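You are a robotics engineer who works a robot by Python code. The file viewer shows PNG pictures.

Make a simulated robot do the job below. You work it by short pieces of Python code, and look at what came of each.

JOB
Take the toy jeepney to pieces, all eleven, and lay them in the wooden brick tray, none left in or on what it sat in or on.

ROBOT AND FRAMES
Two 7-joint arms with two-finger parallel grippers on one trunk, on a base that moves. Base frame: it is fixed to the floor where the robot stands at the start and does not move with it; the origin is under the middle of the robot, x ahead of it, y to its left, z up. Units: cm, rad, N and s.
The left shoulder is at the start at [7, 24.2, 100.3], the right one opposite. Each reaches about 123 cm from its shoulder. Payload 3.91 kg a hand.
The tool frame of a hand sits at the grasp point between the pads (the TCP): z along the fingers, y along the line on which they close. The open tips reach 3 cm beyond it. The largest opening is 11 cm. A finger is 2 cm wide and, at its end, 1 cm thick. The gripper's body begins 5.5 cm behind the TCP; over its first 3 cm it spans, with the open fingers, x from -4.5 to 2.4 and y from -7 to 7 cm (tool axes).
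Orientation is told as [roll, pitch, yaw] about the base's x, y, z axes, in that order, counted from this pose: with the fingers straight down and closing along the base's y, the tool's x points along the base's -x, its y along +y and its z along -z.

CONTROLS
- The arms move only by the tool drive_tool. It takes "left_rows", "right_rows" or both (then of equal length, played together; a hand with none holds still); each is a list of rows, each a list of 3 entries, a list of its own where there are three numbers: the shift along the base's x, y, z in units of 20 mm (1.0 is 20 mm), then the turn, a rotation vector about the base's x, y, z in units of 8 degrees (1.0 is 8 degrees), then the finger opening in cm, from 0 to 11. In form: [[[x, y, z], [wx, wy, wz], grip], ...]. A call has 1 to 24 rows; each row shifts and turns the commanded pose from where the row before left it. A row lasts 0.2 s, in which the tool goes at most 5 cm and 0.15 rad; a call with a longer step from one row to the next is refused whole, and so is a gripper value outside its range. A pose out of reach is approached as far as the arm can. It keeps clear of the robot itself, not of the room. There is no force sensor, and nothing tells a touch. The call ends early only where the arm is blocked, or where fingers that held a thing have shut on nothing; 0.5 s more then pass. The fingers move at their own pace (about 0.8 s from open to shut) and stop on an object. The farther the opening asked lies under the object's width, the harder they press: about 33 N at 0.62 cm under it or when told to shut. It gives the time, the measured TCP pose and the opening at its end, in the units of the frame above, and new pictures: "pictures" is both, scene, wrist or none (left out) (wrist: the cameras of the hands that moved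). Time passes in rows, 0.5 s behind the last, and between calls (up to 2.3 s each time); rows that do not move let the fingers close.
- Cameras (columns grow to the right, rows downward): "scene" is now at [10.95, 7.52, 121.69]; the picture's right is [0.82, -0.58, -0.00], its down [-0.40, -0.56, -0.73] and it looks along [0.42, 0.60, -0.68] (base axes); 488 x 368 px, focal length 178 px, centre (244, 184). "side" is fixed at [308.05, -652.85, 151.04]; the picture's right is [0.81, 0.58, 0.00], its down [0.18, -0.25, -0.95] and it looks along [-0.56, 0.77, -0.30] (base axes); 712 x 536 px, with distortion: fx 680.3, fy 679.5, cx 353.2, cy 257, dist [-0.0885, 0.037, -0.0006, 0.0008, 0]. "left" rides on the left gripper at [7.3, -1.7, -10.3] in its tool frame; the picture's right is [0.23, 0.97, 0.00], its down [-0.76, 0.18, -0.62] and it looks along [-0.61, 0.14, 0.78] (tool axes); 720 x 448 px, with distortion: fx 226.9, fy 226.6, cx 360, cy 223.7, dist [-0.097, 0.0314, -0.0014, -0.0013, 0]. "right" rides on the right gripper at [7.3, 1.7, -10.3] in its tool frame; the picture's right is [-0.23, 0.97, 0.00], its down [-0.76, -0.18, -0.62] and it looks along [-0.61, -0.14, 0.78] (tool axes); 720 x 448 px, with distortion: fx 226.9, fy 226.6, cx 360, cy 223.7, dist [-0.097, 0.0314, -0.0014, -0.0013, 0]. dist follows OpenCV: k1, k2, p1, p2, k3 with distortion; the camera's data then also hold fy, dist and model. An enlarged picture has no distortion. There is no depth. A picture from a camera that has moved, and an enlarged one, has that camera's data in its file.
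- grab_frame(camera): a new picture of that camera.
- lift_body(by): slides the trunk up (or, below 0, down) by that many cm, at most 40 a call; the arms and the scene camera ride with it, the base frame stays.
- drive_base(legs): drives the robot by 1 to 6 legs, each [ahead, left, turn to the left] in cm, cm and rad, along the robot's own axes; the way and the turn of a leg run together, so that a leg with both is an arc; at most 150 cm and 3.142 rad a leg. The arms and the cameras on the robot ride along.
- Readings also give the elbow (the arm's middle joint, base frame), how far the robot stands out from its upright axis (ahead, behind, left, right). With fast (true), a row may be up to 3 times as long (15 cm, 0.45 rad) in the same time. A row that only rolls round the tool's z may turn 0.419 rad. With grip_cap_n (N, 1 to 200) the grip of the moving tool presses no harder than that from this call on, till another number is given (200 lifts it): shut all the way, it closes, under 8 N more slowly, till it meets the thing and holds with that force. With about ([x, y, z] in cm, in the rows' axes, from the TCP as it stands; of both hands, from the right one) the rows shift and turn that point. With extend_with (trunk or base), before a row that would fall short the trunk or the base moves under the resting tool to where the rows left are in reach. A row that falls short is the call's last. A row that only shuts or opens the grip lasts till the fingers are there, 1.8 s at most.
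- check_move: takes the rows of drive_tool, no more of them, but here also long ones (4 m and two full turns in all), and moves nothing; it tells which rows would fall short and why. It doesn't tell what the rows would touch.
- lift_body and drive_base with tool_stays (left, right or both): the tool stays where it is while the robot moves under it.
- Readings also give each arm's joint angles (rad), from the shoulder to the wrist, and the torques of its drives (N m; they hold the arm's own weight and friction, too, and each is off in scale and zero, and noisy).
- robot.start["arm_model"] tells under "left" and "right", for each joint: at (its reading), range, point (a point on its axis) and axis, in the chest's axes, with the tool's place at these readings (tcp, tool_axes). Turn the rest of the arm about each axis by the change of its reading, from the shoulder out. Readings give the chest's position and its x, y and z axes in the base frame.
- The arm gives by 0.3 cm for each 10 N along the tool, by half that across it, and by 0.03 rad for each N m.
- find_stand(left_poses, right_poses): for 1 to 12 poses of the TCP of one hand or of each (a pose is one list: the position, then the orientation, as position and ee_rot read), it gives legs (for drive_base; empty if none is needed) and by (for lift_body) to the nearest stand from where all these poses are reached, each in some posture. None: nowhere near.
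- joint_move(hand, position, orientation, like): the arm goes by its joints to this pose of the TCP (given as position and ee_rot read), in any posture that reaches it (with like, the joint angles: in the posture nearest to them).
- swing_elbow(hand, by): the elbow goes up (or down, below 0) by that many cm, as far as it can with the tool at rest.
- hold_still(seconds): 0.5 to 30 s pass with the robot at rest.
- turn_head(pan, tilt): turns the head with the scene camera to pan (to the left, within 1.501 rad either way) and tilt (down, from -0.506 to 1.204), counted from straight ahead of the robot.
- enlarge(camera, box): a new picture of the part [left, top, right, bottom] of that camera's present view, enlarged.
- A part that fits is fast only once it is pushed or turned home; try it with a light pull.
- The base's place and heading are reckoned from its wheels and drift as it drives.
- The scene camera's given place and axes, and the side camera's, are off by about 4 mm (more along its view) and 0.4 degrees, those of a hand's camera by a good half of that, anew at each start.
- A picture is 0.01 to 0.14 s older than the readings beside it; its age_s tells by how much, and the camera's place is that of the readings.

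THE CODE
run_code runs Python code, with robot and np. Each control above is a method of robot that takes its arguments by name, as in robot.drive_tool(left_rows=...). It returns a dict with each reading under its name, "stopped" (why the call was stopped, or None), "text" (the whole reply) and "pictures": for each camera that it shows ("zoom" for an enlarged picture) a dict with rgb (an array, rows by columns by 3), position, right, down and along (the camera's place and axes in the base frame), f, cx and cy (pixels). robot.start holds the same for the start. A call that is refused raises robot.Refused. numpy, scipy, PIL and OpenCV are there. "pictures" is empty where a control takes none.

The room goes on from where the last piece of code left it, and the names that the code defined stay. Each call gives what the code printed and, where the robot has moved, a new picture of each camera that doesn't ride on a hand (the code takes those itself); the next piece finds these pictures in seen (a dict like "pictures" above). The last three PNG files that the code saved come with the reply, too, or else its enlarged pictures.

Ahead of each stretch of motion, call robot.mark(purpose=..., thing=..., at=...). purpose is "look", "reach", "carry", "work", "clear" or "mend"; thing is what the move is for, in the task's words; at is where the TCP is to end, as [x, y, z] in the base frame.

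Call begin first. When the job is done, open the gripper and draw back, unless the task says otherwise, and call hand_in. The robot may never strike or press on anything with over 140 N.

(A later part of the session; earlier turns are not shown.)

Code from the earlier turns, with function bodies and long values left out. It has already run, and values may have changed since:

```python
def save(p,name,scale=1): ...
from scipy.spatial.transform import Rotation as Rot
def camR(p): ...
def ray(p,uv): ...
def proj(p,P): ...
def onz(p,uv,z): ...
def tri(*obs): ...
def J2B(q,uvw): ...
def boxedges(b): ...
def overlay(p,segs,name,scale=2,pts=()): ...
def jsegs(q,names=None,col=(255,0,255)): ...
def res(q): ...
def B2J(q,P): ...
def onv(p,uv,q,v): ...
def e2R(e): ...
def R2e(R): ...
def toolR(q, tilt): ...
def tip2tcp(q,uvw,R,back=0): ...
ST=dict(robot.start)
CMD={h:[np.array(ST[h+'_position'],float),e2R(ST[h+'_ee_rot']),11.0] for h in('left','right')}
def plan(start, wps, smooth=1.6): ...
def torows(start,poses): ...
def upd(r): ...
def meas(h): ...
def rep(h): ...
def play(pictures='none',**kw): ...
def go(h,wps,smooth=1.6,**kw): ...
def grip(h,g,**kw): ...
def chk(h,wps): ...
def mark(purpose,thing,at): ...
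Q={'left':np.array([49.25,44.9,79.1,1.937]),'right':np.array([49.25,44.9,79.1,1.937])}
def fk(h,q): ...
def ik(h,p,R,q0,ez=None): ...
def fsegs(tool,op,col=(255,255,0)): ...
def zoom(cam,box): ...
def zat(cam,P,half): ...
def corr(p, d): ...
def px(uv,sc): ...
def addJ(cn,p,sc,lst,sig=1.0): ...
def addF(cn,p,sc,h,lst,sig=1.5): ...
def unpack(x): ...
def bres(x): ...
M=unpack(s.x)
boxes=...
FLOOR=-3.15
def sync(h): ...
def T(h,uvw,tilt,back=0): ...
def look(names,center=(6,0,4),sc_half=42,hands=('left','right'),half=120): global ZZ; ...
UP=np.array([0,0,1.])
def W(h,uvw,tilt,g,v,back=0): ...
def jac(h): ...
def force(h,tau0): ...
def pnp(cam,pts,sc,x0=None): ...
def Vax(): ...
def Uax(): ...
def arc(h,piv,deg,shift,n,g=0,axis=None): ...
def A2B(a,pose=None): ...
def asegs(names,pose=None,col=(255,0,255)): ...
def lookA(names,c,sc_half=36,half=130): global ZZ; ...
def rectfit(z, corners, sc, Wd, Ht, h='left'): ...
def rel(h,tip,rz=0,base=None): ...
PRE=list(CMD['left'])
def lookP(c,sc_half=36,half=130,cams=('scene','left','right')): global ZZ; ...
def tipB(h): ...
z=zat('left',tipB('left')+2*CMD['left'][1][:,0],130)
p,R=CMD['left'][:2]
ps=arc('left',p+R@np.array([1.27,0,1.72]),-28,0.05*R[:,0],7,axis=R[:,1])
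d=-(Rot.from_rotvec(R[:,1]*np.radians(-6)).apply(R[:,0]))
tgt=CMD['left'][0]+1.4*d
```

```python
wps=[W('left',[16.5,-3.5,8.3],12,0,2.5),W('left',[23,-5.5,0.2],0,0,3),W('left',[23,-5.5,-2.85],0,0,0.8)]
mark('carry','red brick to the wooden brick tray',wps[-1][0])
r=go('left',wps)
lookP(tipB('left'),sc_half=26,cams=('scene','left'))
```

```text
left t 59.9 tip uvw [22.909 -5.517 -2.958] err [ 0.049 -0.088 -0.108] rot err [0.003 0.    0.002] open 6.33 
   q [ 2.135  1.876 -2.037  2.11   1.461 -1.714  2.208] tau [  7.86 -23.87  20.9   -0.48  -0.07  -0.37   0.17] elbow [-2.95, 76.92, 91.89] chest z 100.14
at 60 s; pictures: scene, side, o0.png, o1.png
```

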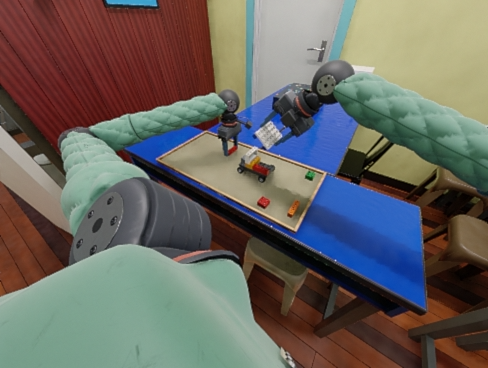

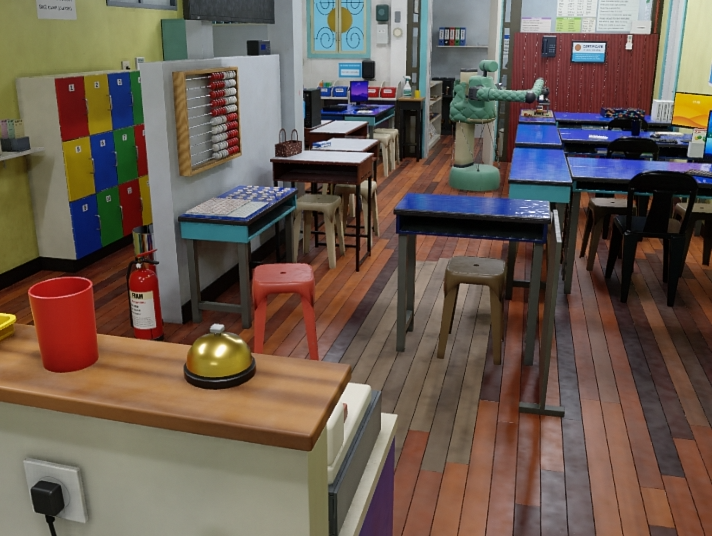

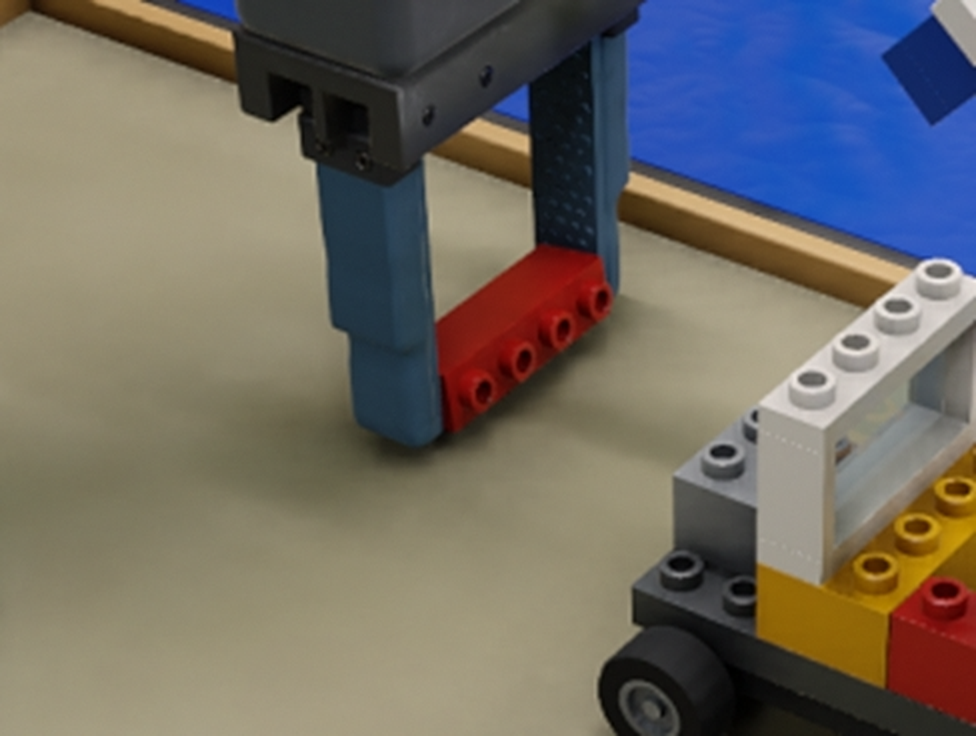

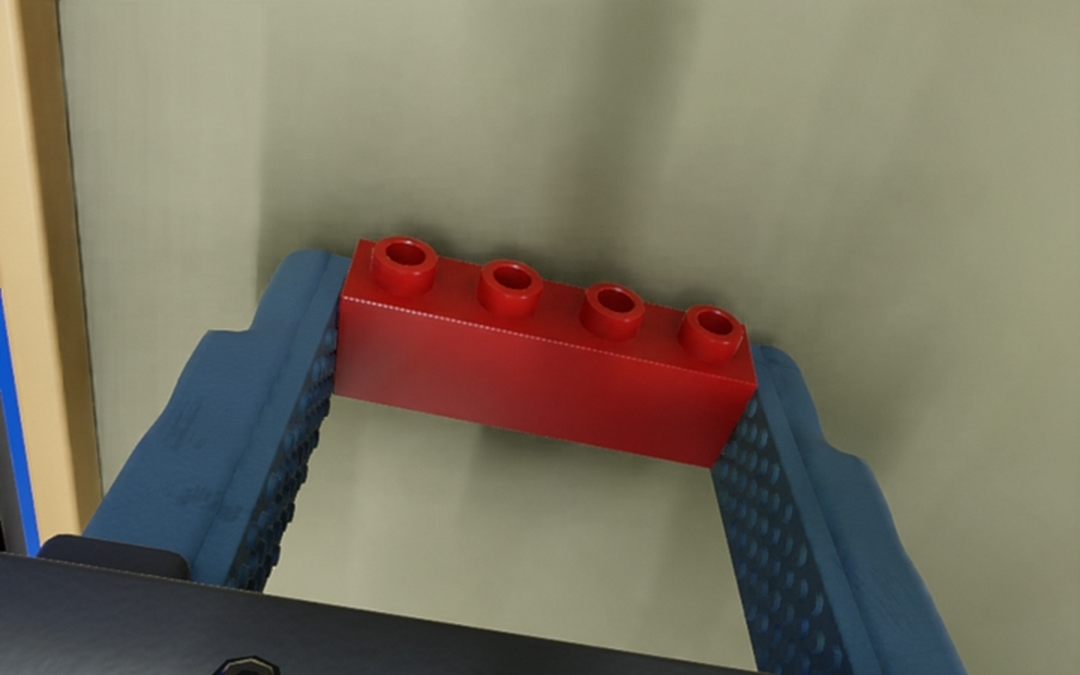

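```python
mark('clear','red brick',CMD['left'][0]+3*UP)
grip('left',8.2)
z=zat('left',tipB('left'),130); save(z,'p0.png',1.5)
pg=rel('left',[3.05,-0.28,4.6],3.3,base=PRE)
mark('reach','far blue window under the roof',pg[0]+3*pg[1][:,2])
go('left',[W('left',[23,-5.5,0.3],0,8.2,2),(pg[0]-3*pg[1][:,2],pg[1],8.2,3.2),(*pg,8.2,1.3)])
lookP(tipB('left')+2*CMD['left'][1][:,2],cams=('scene','left'))
```

```text
left t 60.7 tip uvw [22.892 -5.542 -2.938] err [ 0.079 -0.088 -0.088] rot err [0.001 0.    0.002] open 8.22 
   q [ 2.135  1.874 -2.037  2.108  1.463 -1.716  2.208] tau [  6.67 -20.64  18.83  -1.23   0.14  -0.42  -0.05] elbow [-3.06, 76.87, 92.04] chest z 100.14
left t 63.6 tip uvw [ 6.579 -0.459 16.184] err [ 0.19  -0.069 -0.149] rot err [-0.001  0.002  0.001] open 8.22 
   q [ 2.393  1.937 -1.965  2.187  2.211 -1.435  2.304] tau [  7.   -31.75  16.83  -1.77   0.62   0.5    0.03] elbow [-2.73, 76.21, 87.97] chest z 100.31
at 64 s; pictures: scene, side, p0.png, o0.png, o1.png
```

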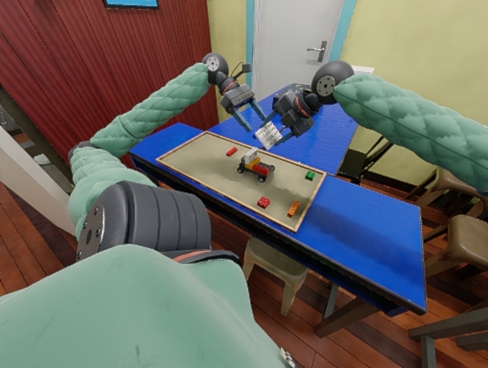

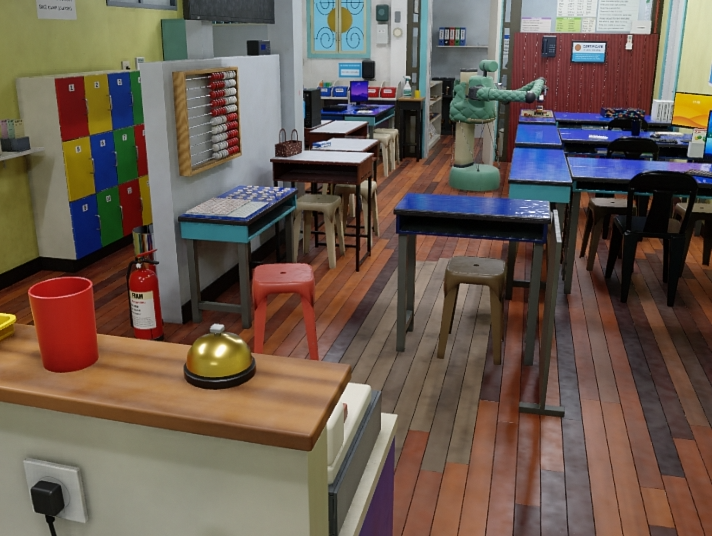

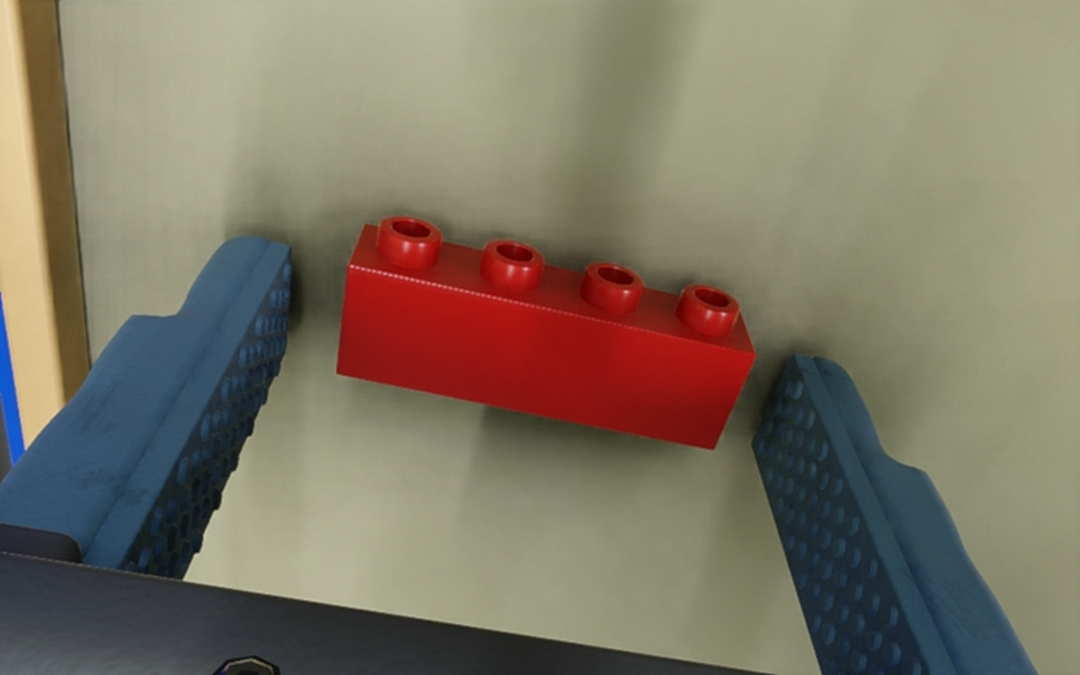

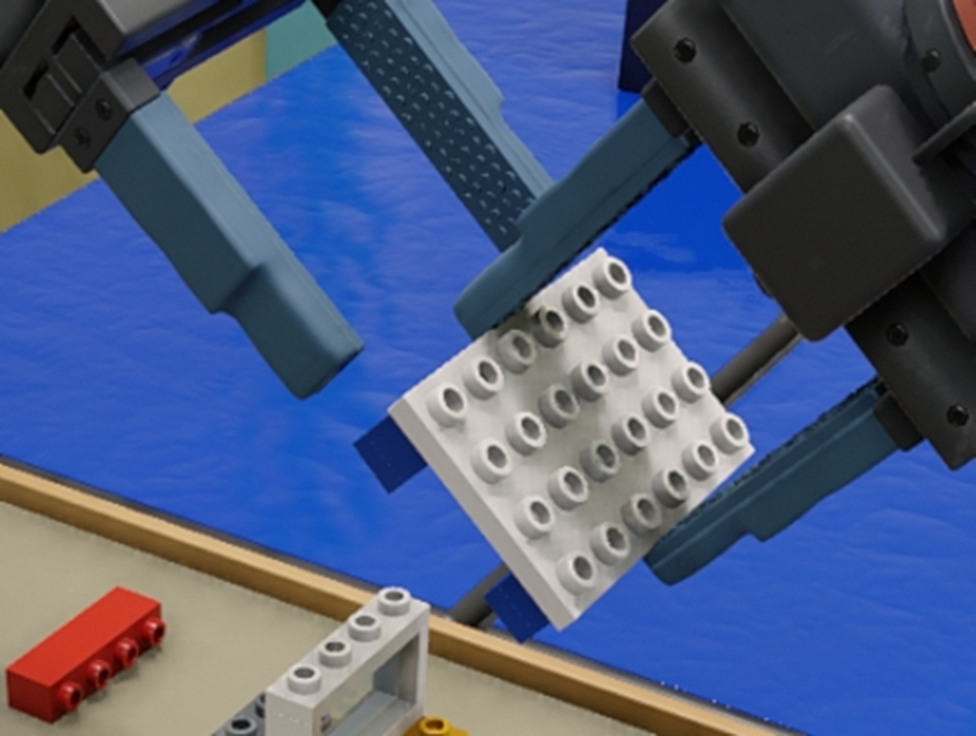

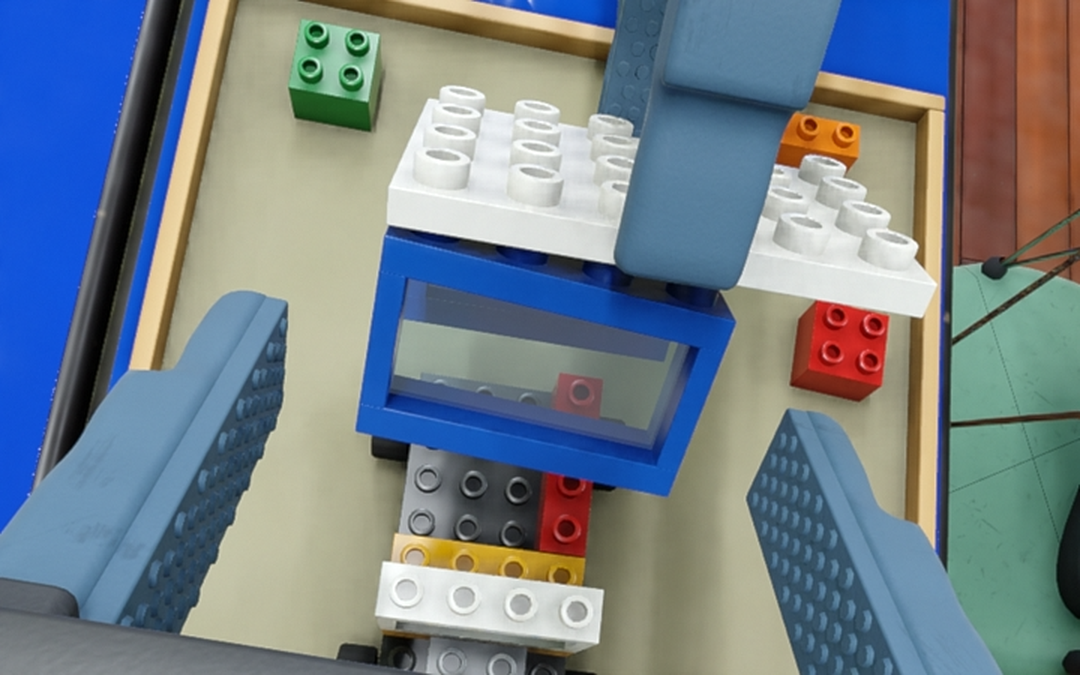

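```python
c,a,e=rectfit(ZZ['left'],[(385,235),(735,322),(355,430),(668,497)],1.5,6.28,3.78); print(c,a,e)
print('roof',rectfit(ZZ['left'],[(389,188),(936,282),(388,225),(922,317)],1.5,9.45,.64))
PRE2=list(CMD['left'])
if e<1 and abs(c[1])<0.6 and abs(c[0])<0.6:
    p,R=CMD['left'][:2]; R2=R@Rot.from_rotvec(np.radians([0,a[1],a[2]])).as_matrix()
    g2_=p+R@(c+[0,0.06,0])+R2@np.array([-0.05,0,1.25-3])
    mark('reach','far blue window under the roof',g2_)
    go('left',[(g2_,R2,8.2,0.9)],smooth=1.3)
    grip('left',0)
    lookP(tipB('left'),cams=('scene','left'))
```

```text
[-0.272  0.014  4.713] [-0.37  -2.673  1.104] 0.6036824330219857
roof (array([2.411, 1.627, 4.876]), array([-0.837,  0.037, -3.595]), np.float64(0.46588860672817994))
left t 64.9 tip uvw [ 4.68  -0.301 14.088] err [ 0.039  0.01  -0.057] rot err [-0.004 -0.001  0.001] open 8.22 
   q [ 2.384  1.923 -2.004  2.225  2.154 -1.396  2.306] tau [  7.03 -30.06  18.35  -2.63   0.58   0.25   0.02] elbow [-2.62, 76.46, 87.77] chest z 100.3
left t 66.2 tip uvw [ 4.7   -0.356 14.138] err [ 0.089  0.05  -0.007] rot err [-0.005  0.    -0.001] open 6.27 
   q [ 2.382  1.922 -2.002  2.222  2.155 -1.398  2.304] tau [  8.02 -32.1   18.02  -4.11   0.3    0.46   0.12] elbow [-2.67, 76.39, 88.31] chest z 100.3
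at 66 s; pictures: scene, side, o0.png, o1.png
```

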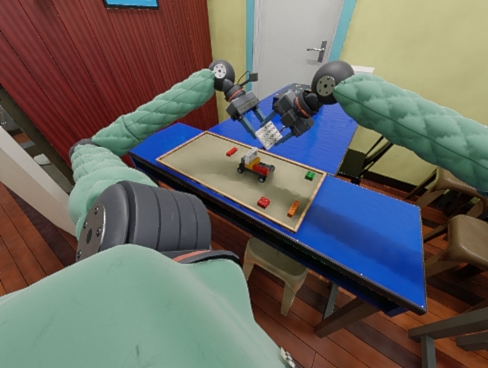

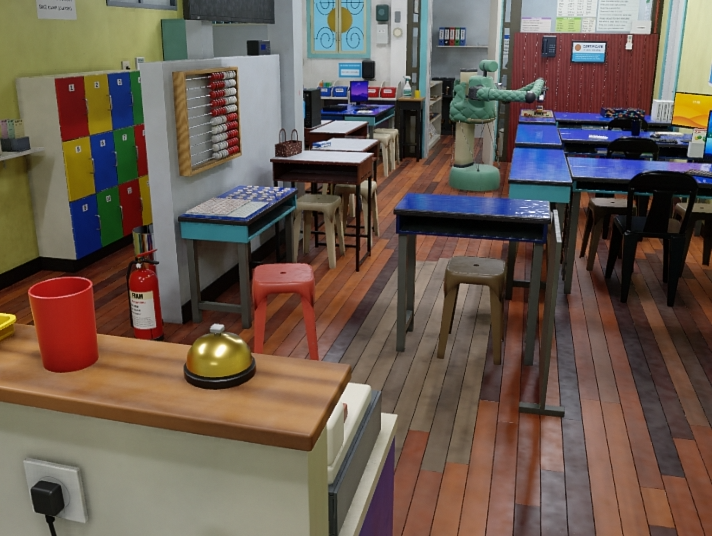

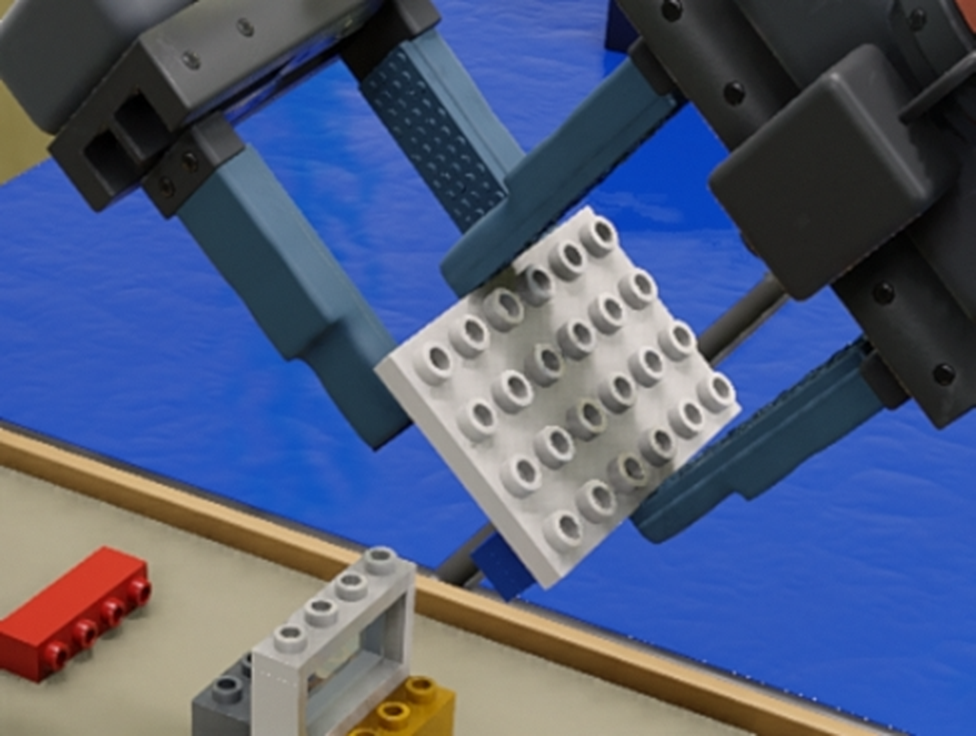

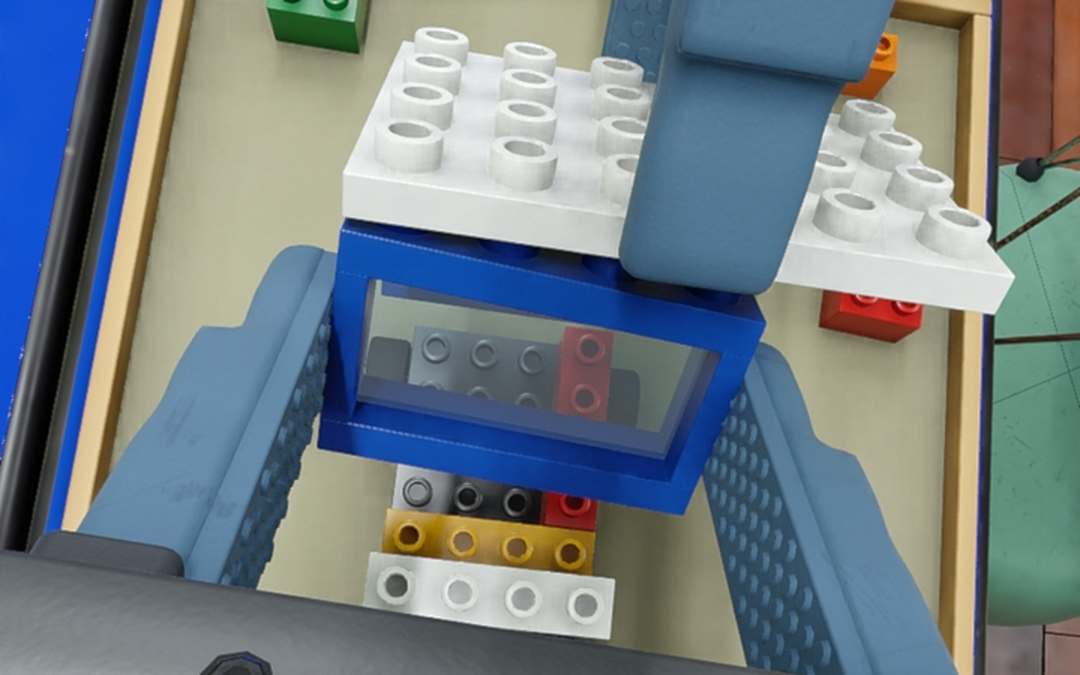

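```python
tgt=CMD['left'][0]-1.7*CMD['left'][1][:,0]
mark('work','far blue window: pull it off the roof',tgt)
go('left',[(tgt,None,0,0.4)],smooth=1.2); rep('right')
lookP(tipB('left')+1.5*CMD['left'][1][:,0],half=150,cams=('scene','left'))
```

```text
left t 67.6 tip uvw [ 5.748 -0.425 12.958] err [ 0.065 -0.068  0.059] rot err [-0.005  0.     0.001] open 6.27 
   q [ 2.363  1.941 -2.004  2.213  2.147 -1.403  2.272] tau [  5.95 -29.82  16.65  -2.43   0.74   0.24  -0.01] elbow [-3.78, 76.08, 87.51] chest z 100.3
right t 67.6 tip uvw [ 1.521  1.564 14.852] err [ 0.045  0.03  -0.156] rot err [0.001 0.007 0.001] open 6.24 
   q [ 1.531 -0.087 -1.328  1.745  1.655 -1.121 -1.696] tau [59.73  0.66 26.43 -0.15  0.43  0.47 -0.32] elbow [60.33, -16.03, 99.23] chest z 100.3
at 68 s; pictures: scene, side, o0.png, o1.png
```

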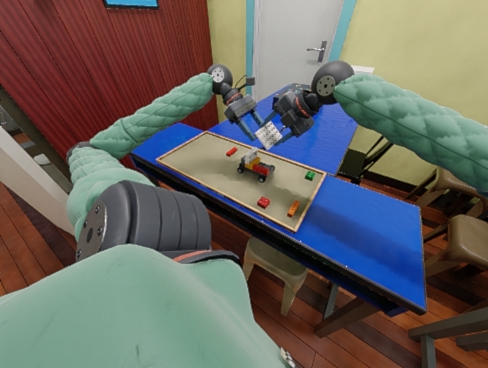

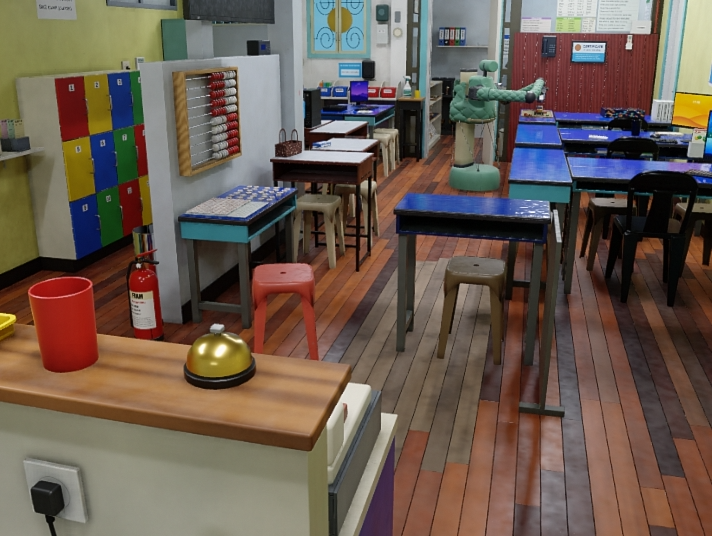

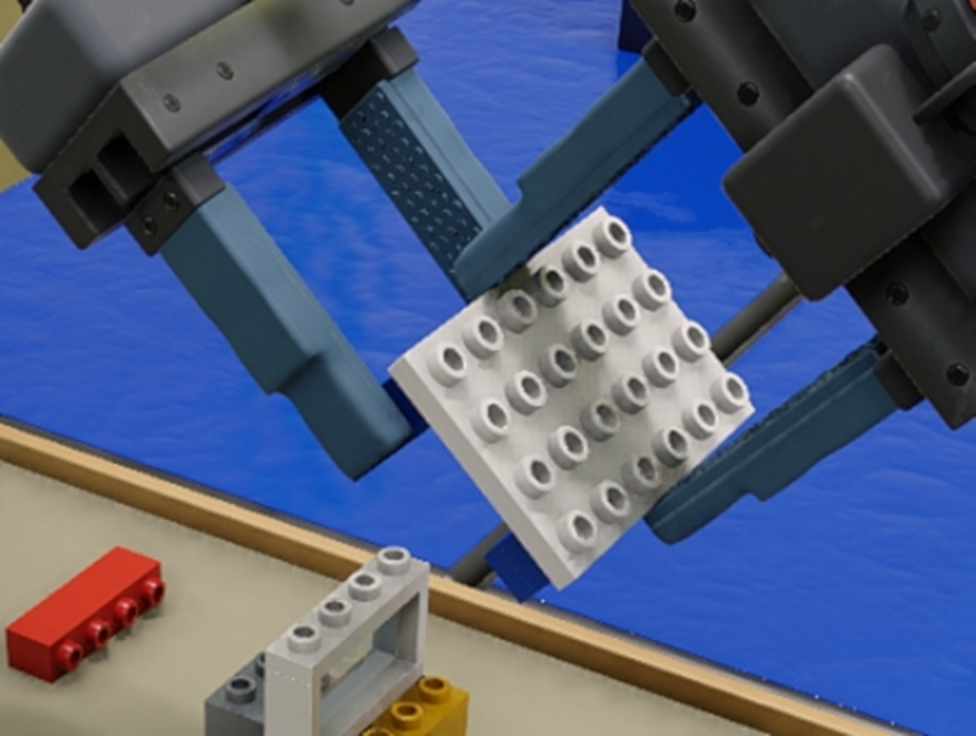

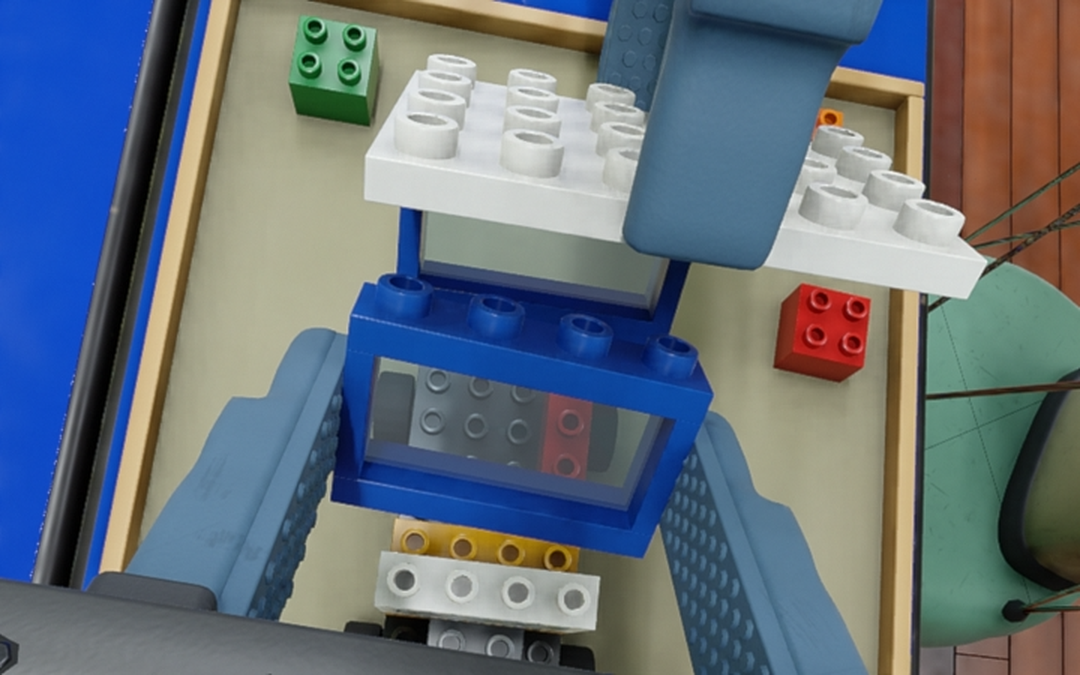

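```python
c,a,e=rectfit(ZZ['left'],[(351,315),(714,396),(331,500),(643,558)],1.5,6.28,3.78); print(c,a,e)
wz=FLOOR+(c[2]+1.52-3)
wps=[W('left',[16.5,2.5,9.5],22,0,3),W('left',[24,5,0.3],0,0,3),W('left',[24,5,wz],0,0,0.8)]
mark('carry','blue window to the wooden brick tray',wps[-1][0])
r=go('left',wps)
if not r['stopped'] and ST['left_opening']>6 and np.linalg.norm(meas('left')[0]-CMD['left'][0])<0.4:
    mark('clear','blue window',CMD['left'][0]+3*UP)
    grip('left',8.2)
    z=zat('left',tipB('left'),130); save(z,'p0.png',1.5)
    pg=rel('left',[2.95,-0.1,9.0],0,base=PRE)
    mark('reach','second blue window under the roof',pg[0]+3.3*pg[1][:,2])
    go('left',[W('left',[24,5,0.3],0,8.2,2),(pg[0]-5.5*pg[1][:,2]-0.8*pg[1][:,0],pg[1],8.2,3.2),(*pg,8.2,1.5)])
    lookP(tipB('left')+2*CMD['left'][1][:,2],cams=('scene','left'))
```

```text
[ 0.049 -0.114  1.782] [-0.186 -0.196  0.31 ] 0.13254877833400786
left t 70.6 tip uvw [23.992  4.949 -2.898] err [ 0.057  0.01  -0.049] rot err [0.    0.002 0.001] open 6.27 
   q [ 1.888  2.047 -1.808  2.299  1.485 -1.698  2.206] tau [ -2.59 -13.13  18.03  -0.91  -0.09  -0.3    0.09] elbow [-13.25, 74.15, 92.67] chest z 100.17
left t 71.1 tip uvw [23.782  4.991 -2.788] err [ 0.097 -0.2    0.061] rot err [-0.     0.003  0.001] open 8.17 
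   q [ 1.887  2.047 -1.808  2.3    1.487 -1.7    2.208] tau [ -0.84 -12.6   18.58  -1.56   0.18  -0.36   0.04] elbow [-13.25, 74.15, 92.67] chest z 100.17
left t 74.2 tip uvw [ 3.36  -0.141 13.475] err [ 0.038 -0.043  0.056] rot err [ 0.003  0.003 -0.002] open 8.17 
   q [ 2.129  1.894 -1.847  2.234  2.224 -1.271  2.307] tau [  6.76 -21.21  17.65  -3.46   0.6   -0.09  -0.11] elbow [-3.96, 76.45, 92.05] chest z 100.21
at 74 s; pictures: scene, side, p0.png, o0.png, o1.png
```

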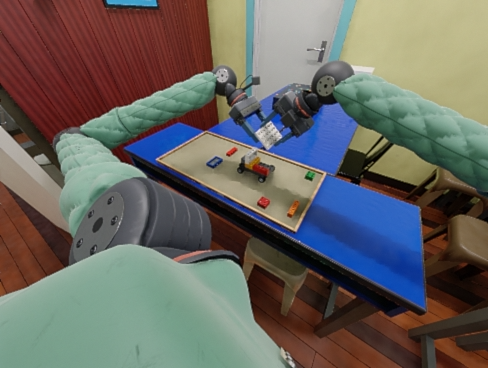

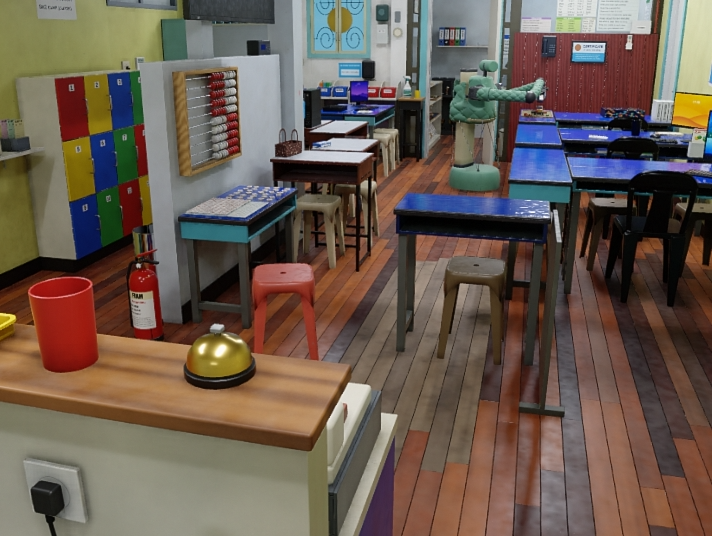

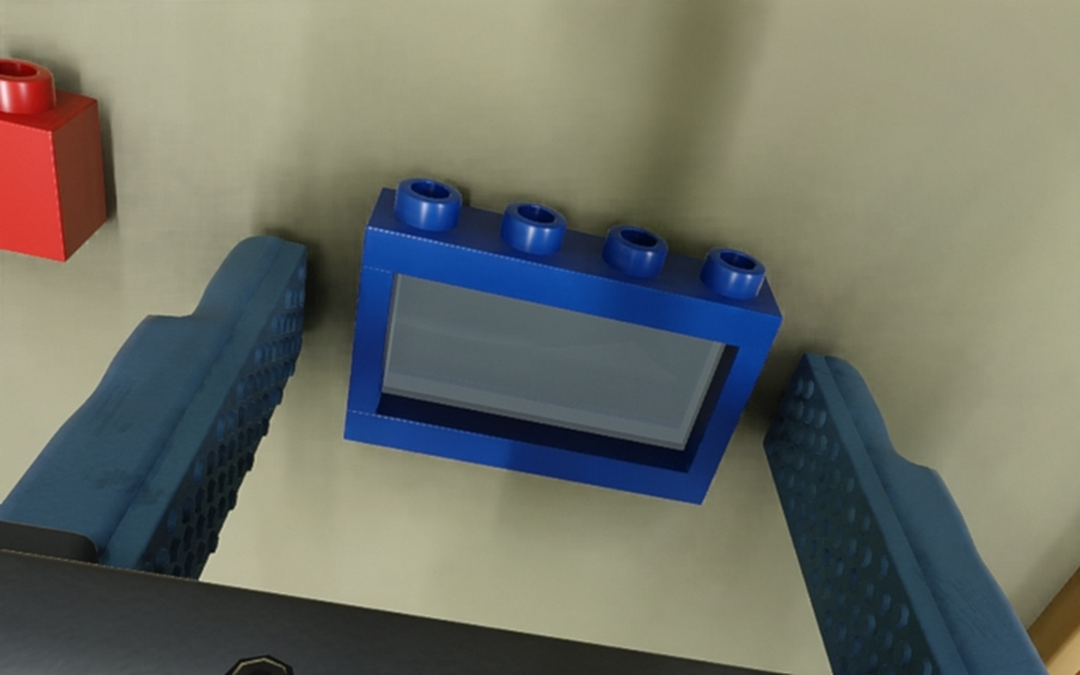

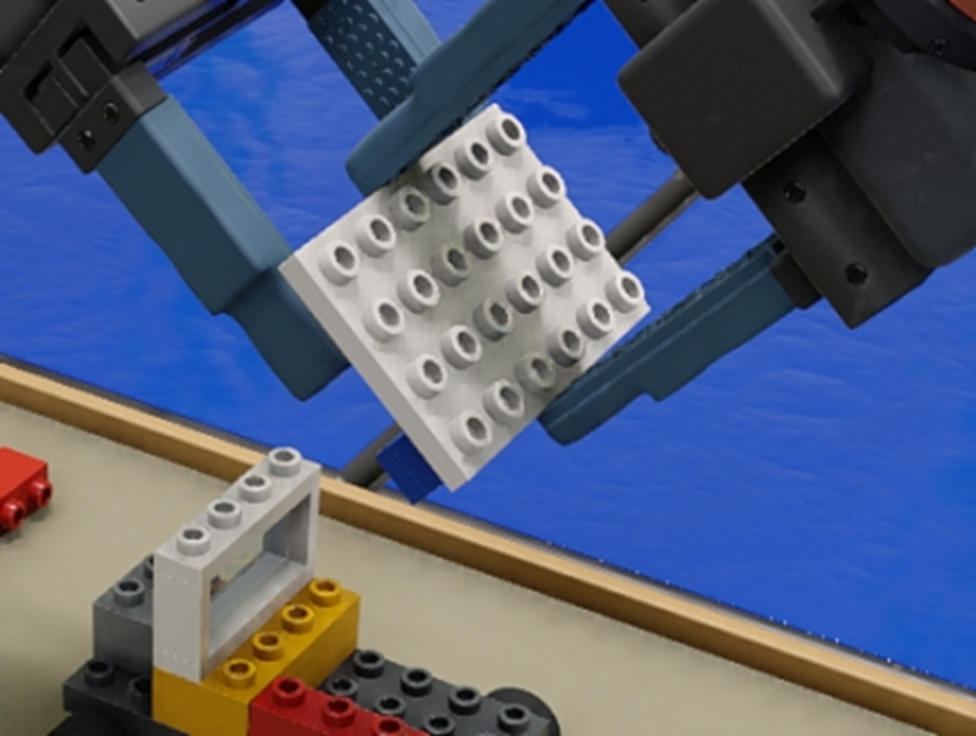

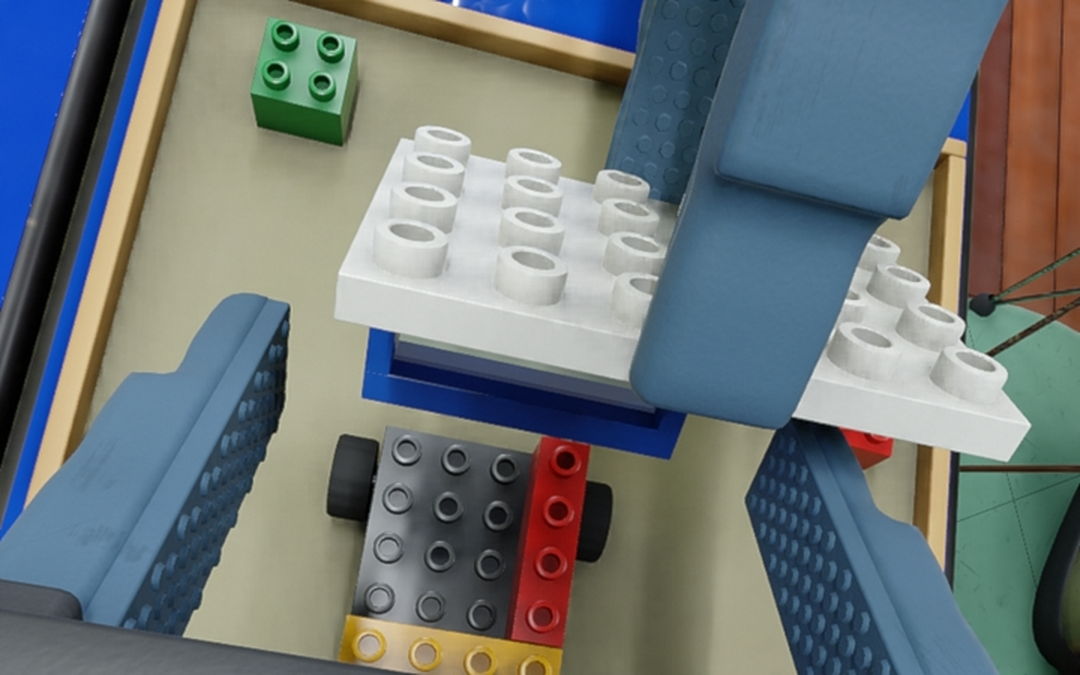

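```python
cr,ar,er=rectfit(ZZ['left'],[(340,273),(1031,425),(335,318),(1009,460)],1.5,9.45,.64); print('roof',cr,ar,er)
cb,ab,eb=rectfit(ZZ['left'],[(365,370),(679,429),(362,397),(671,459)],1.5,6.28,.6); print('bar',cb,ab,eb)
c=np.array([cb[0]+1.59,cb[1],(cb[2]+cr[2]+4.75)/2]);print(c)
if eb<1 and abs(c[1])<0.5 and abs(c[0])<0.6 and abs(cb[2]-cr[2]-4.75)<0.35:
    g3_=rel('left',[c[0]-0.1,c[1]+0.08,c[2]+1.22],ab[2])
    mark('reach','second blue window under the roof',g3_[0])
    go('left',[(*g3_,8.2,0.9)],smooth=1.3)
    grip('left',0)
    z=zat('left',tipB('left'),130); save(z,'p0.png',1.5)
    if 6.1<ST['left_opening']<6.5:
        tgt=CMD['left'][0]-1.7*CMD['left'][1][:,0]
        mark('work','second blue window: pull it off the roof',tgt)
        go('left',[(tgt,None,0,0.35)],smooth=1.2); rep('right')
    lookP(tipB('left')+1.5*CMD['left'][1][:,0],half=150,cams=('scene','left'))
```

```text
roof [2.428 1.527 0.576] [-0.784  0.665 -0.329] 0.8027681277967387
bar [-1.404 -0.052  5.339] [-0.508 -0.836 -0.772] 0.7753053675076964
[ 0.186 -0.052  5.333]
left t 75.8 tip uvw [ 0.583 -0.292 11.234] err [0.197 0.035 0.014] rot err [-0.004 -0.003 -0.003] open 8.17 
   q [ 2.093  1.866 -1.883  2.265  2.196 -1.18   2.321] tau [  7.01 -18.26  18.32  -2.84   0.77   0.1    0.08] elbow [-2.74, 76.82, 93.01] chest z 100.21
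left t 76.9 tip uvw [ 0.582 -0.201 11.361] err [ 0.127 -0.005  0.154] rot err [-0.001  0.005 -0.003] open 6.28 
   q [ 2.117  1.869 -1.902  2.267  2.189 -1.19   2.335] tau [  6.94 -21.39  17.97  -2.58   0.44   0.56   0.17] elbow [-2.95, 77.15, 92.81] chest z 100.22
left t 78.5 tip uvw [ 1.655 -0.113  9.936] err [ 0.064 -0.055  0.036] rot err [ 0.003  0.003 -0.002] open 6.27 
   q [ 2.1    1.888 -1.906  2.26   2.182 -1.192  2.3  ] tau [  5.11 -20.31  18.22  -2.15   0.64  -0.12   0.11] elbow [-3.67, 76.81, 92.72] chest z 100.22
right t 78.5 tip uvw [ 1.515  1.562 14.844] err [ 0.035  0.03  -0.156] rot err [-0.001  0.002  0.   ] open 6.24 
   q [ 1.532 -0.087 -1.33   1.747  1.651 -1.121 -1.695] tau [58.22 -0.43 24.71  1.42  0.54  0.54 -0.12] elbow [60.62, -15.93, 99.16] chest z 100.22
at 79 s; pictures: scene, side, p0.png, o0.png, o1.png
```

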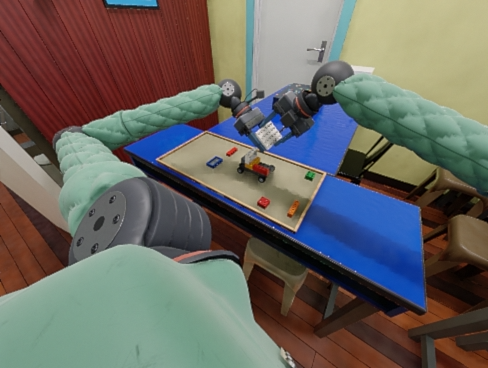

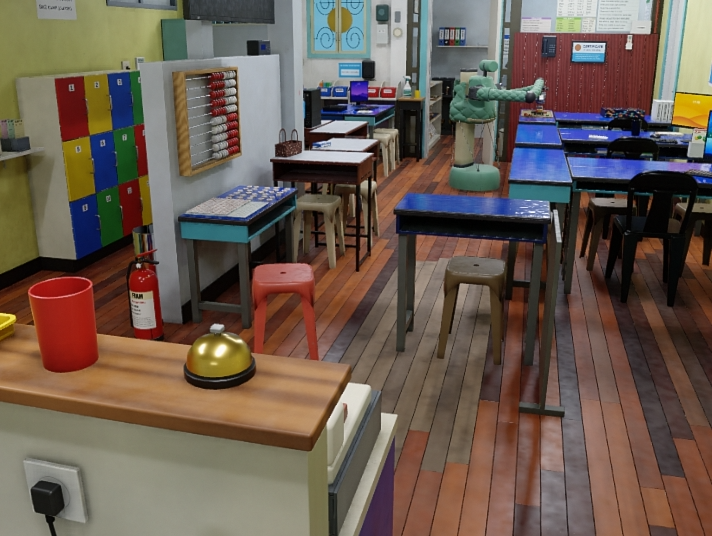

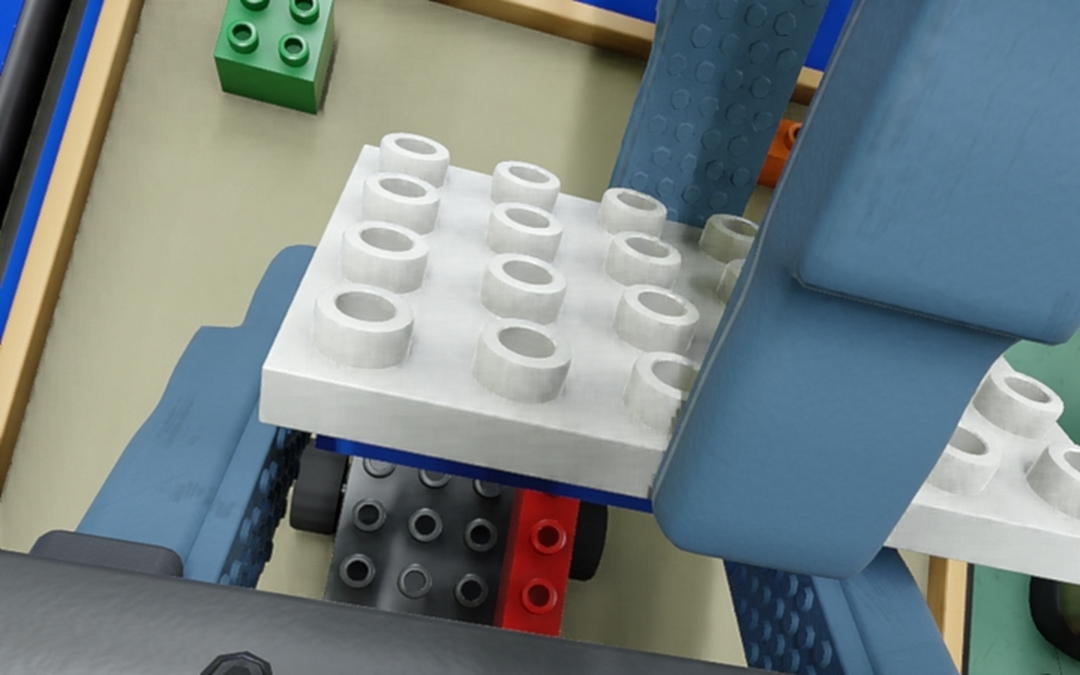

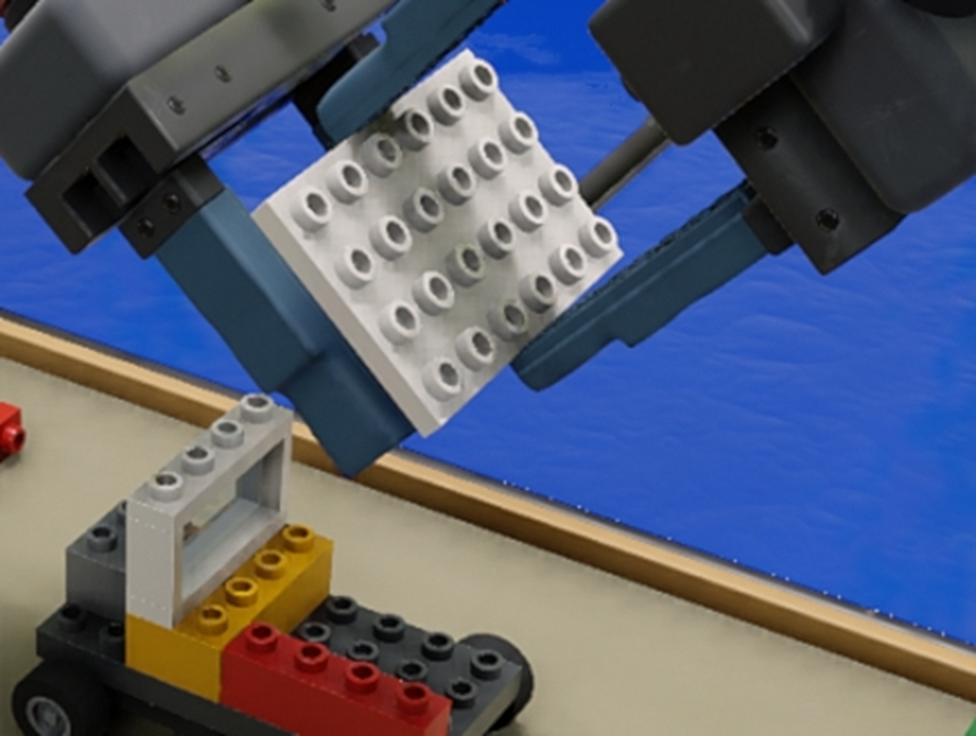

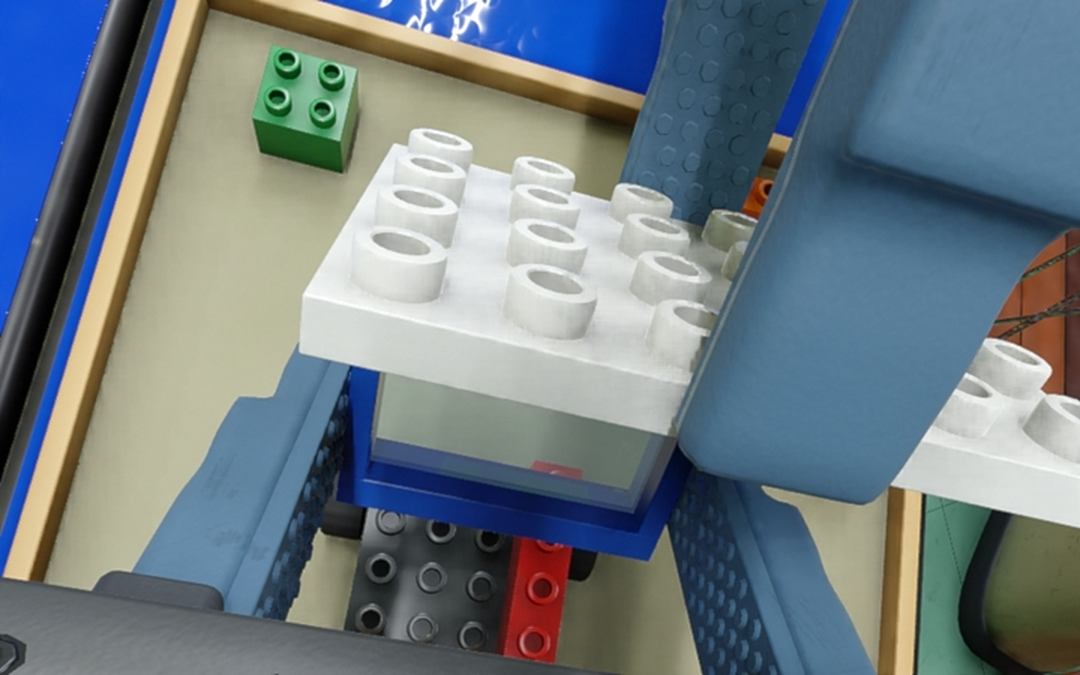

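```python
pl=plan(CMD['left'],[W('left',[7,-0.5,11.8],50,0,2.2),W('left',[19,-3,10],22,0,3.2),W('left',[30,-4.5,0.4],0,0,3.2),W('left',[30,-4.5,-2.85],0,0,0.8)])
pr=plan(CMD['right'],[(CMD['right'][0]-2.0*Uax(),None,0,1.2),W('right',[-9.5,-0.8,5],0,0,3),W('right',[-9.5,-0.8,-0.5],0,0,2.2),W('right',[-9.5,-0.8,-2.92],0,0,0.8)])
cs=np.array([c for e in boxedges(boxes['roof']) for c in np.linspace(*e,5)])
wc=np.array([c for e in boxedges((-1.9,2.4,-3.2,3.2,1.7,3.3)) for c in np.linspace(*e,5)])
for k in range(0,max(len(pr),len(pl)),1):
    a=pr[min(k,len(pr)-1)];b=pl[min(k,len(pl)-1)];X=A2B(cs,a[:2]);J=B2J(Q['right'],X);Y=b[0]+wc@b[1].T
    if k<5 or k%3==0: print(k,'roof u %.1f..%.1f wmin %.1f'%(J[:,0].min(),J[:,0].max(),J[:,2].min()),'gap %.1f'%np.linalg.norm(X[:,None]-Y[None],axis=2).min())
mark('carry','white roof plate and second blue window to the wooden brick tray',pr[-1][0])
r=play(left=pl,right=pr)
z=zat('scene',J2B(Q['right'],(6,0,1)),28); Zc=z; overlay(corr(z,M['scene']),jsegs(Q['right'],['chassis','screen','redN','yellow','hood']),'o0.png',2.5)
save(zat('left',tipB('left'),130),'o1.png',1.5); save(zat('right',tipB('right'),170),'o2.png',1.5)
```

```text
0 roof u -1.5..3.7 wmin 12.8 gap 1.9
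1 roof u -2.5..2.7 wmin 12.8 gap 3.1
2 roof u -3.7..2.1 wmin 12.3 gap 4.1
3 roof u -5.0..2.0 wmin 11.5 gap 5.7
4 roof u -6.2..1.8 wmin 10.7 gap 8.5
6 roof u -8.4..1.3 wmin 9.2 gap 14.6
9 roof u -11.2..-0.2 wmin 7.3 gap 23.9
12 roof u -13.3..-2.4 wmin 5.8 gap 30.7
15 roof u -14.3..-4.8 wmin 3.5 gap 32.8
18 roof u -14.3..-4.8 wmin -1.5 gap 32.4
21 roof u -14.3..-4.8 wmin -3.2 gap 32.4
left t 83.3 tip uvw [30.016 -4.611 -2.818] err [0.091 0.062 0.032] rot err [-0.002 -0.002  0.005] open 6.27 
   q [ 1.909  1.936 -1.833  2.046  1.485 -1.665  2.068] tau [  3.2  -14.79  20.93  -0.13   0.12  -0.26   0.06] elbow [-7.46, 76.06, 93.88] chest z 100.22
right t 83.3 tip uvw [-9.392 -0.791 -2.848] err [-0.033  0.103  0.072] rot err [-0.002  0.005  0.002] open 6.24 
   q [ 1.658 -0.129 -1.674  1.667  1.644 -1.443 -0.157] tau [59.58  5.44 25.38  0.26  0.45 -0.02  0.25] elbow [60.14, -13.72, 104.78] chest z 100.22
at 83 s; pictures: scene, side, o0.png, o1.png, o2.png
```

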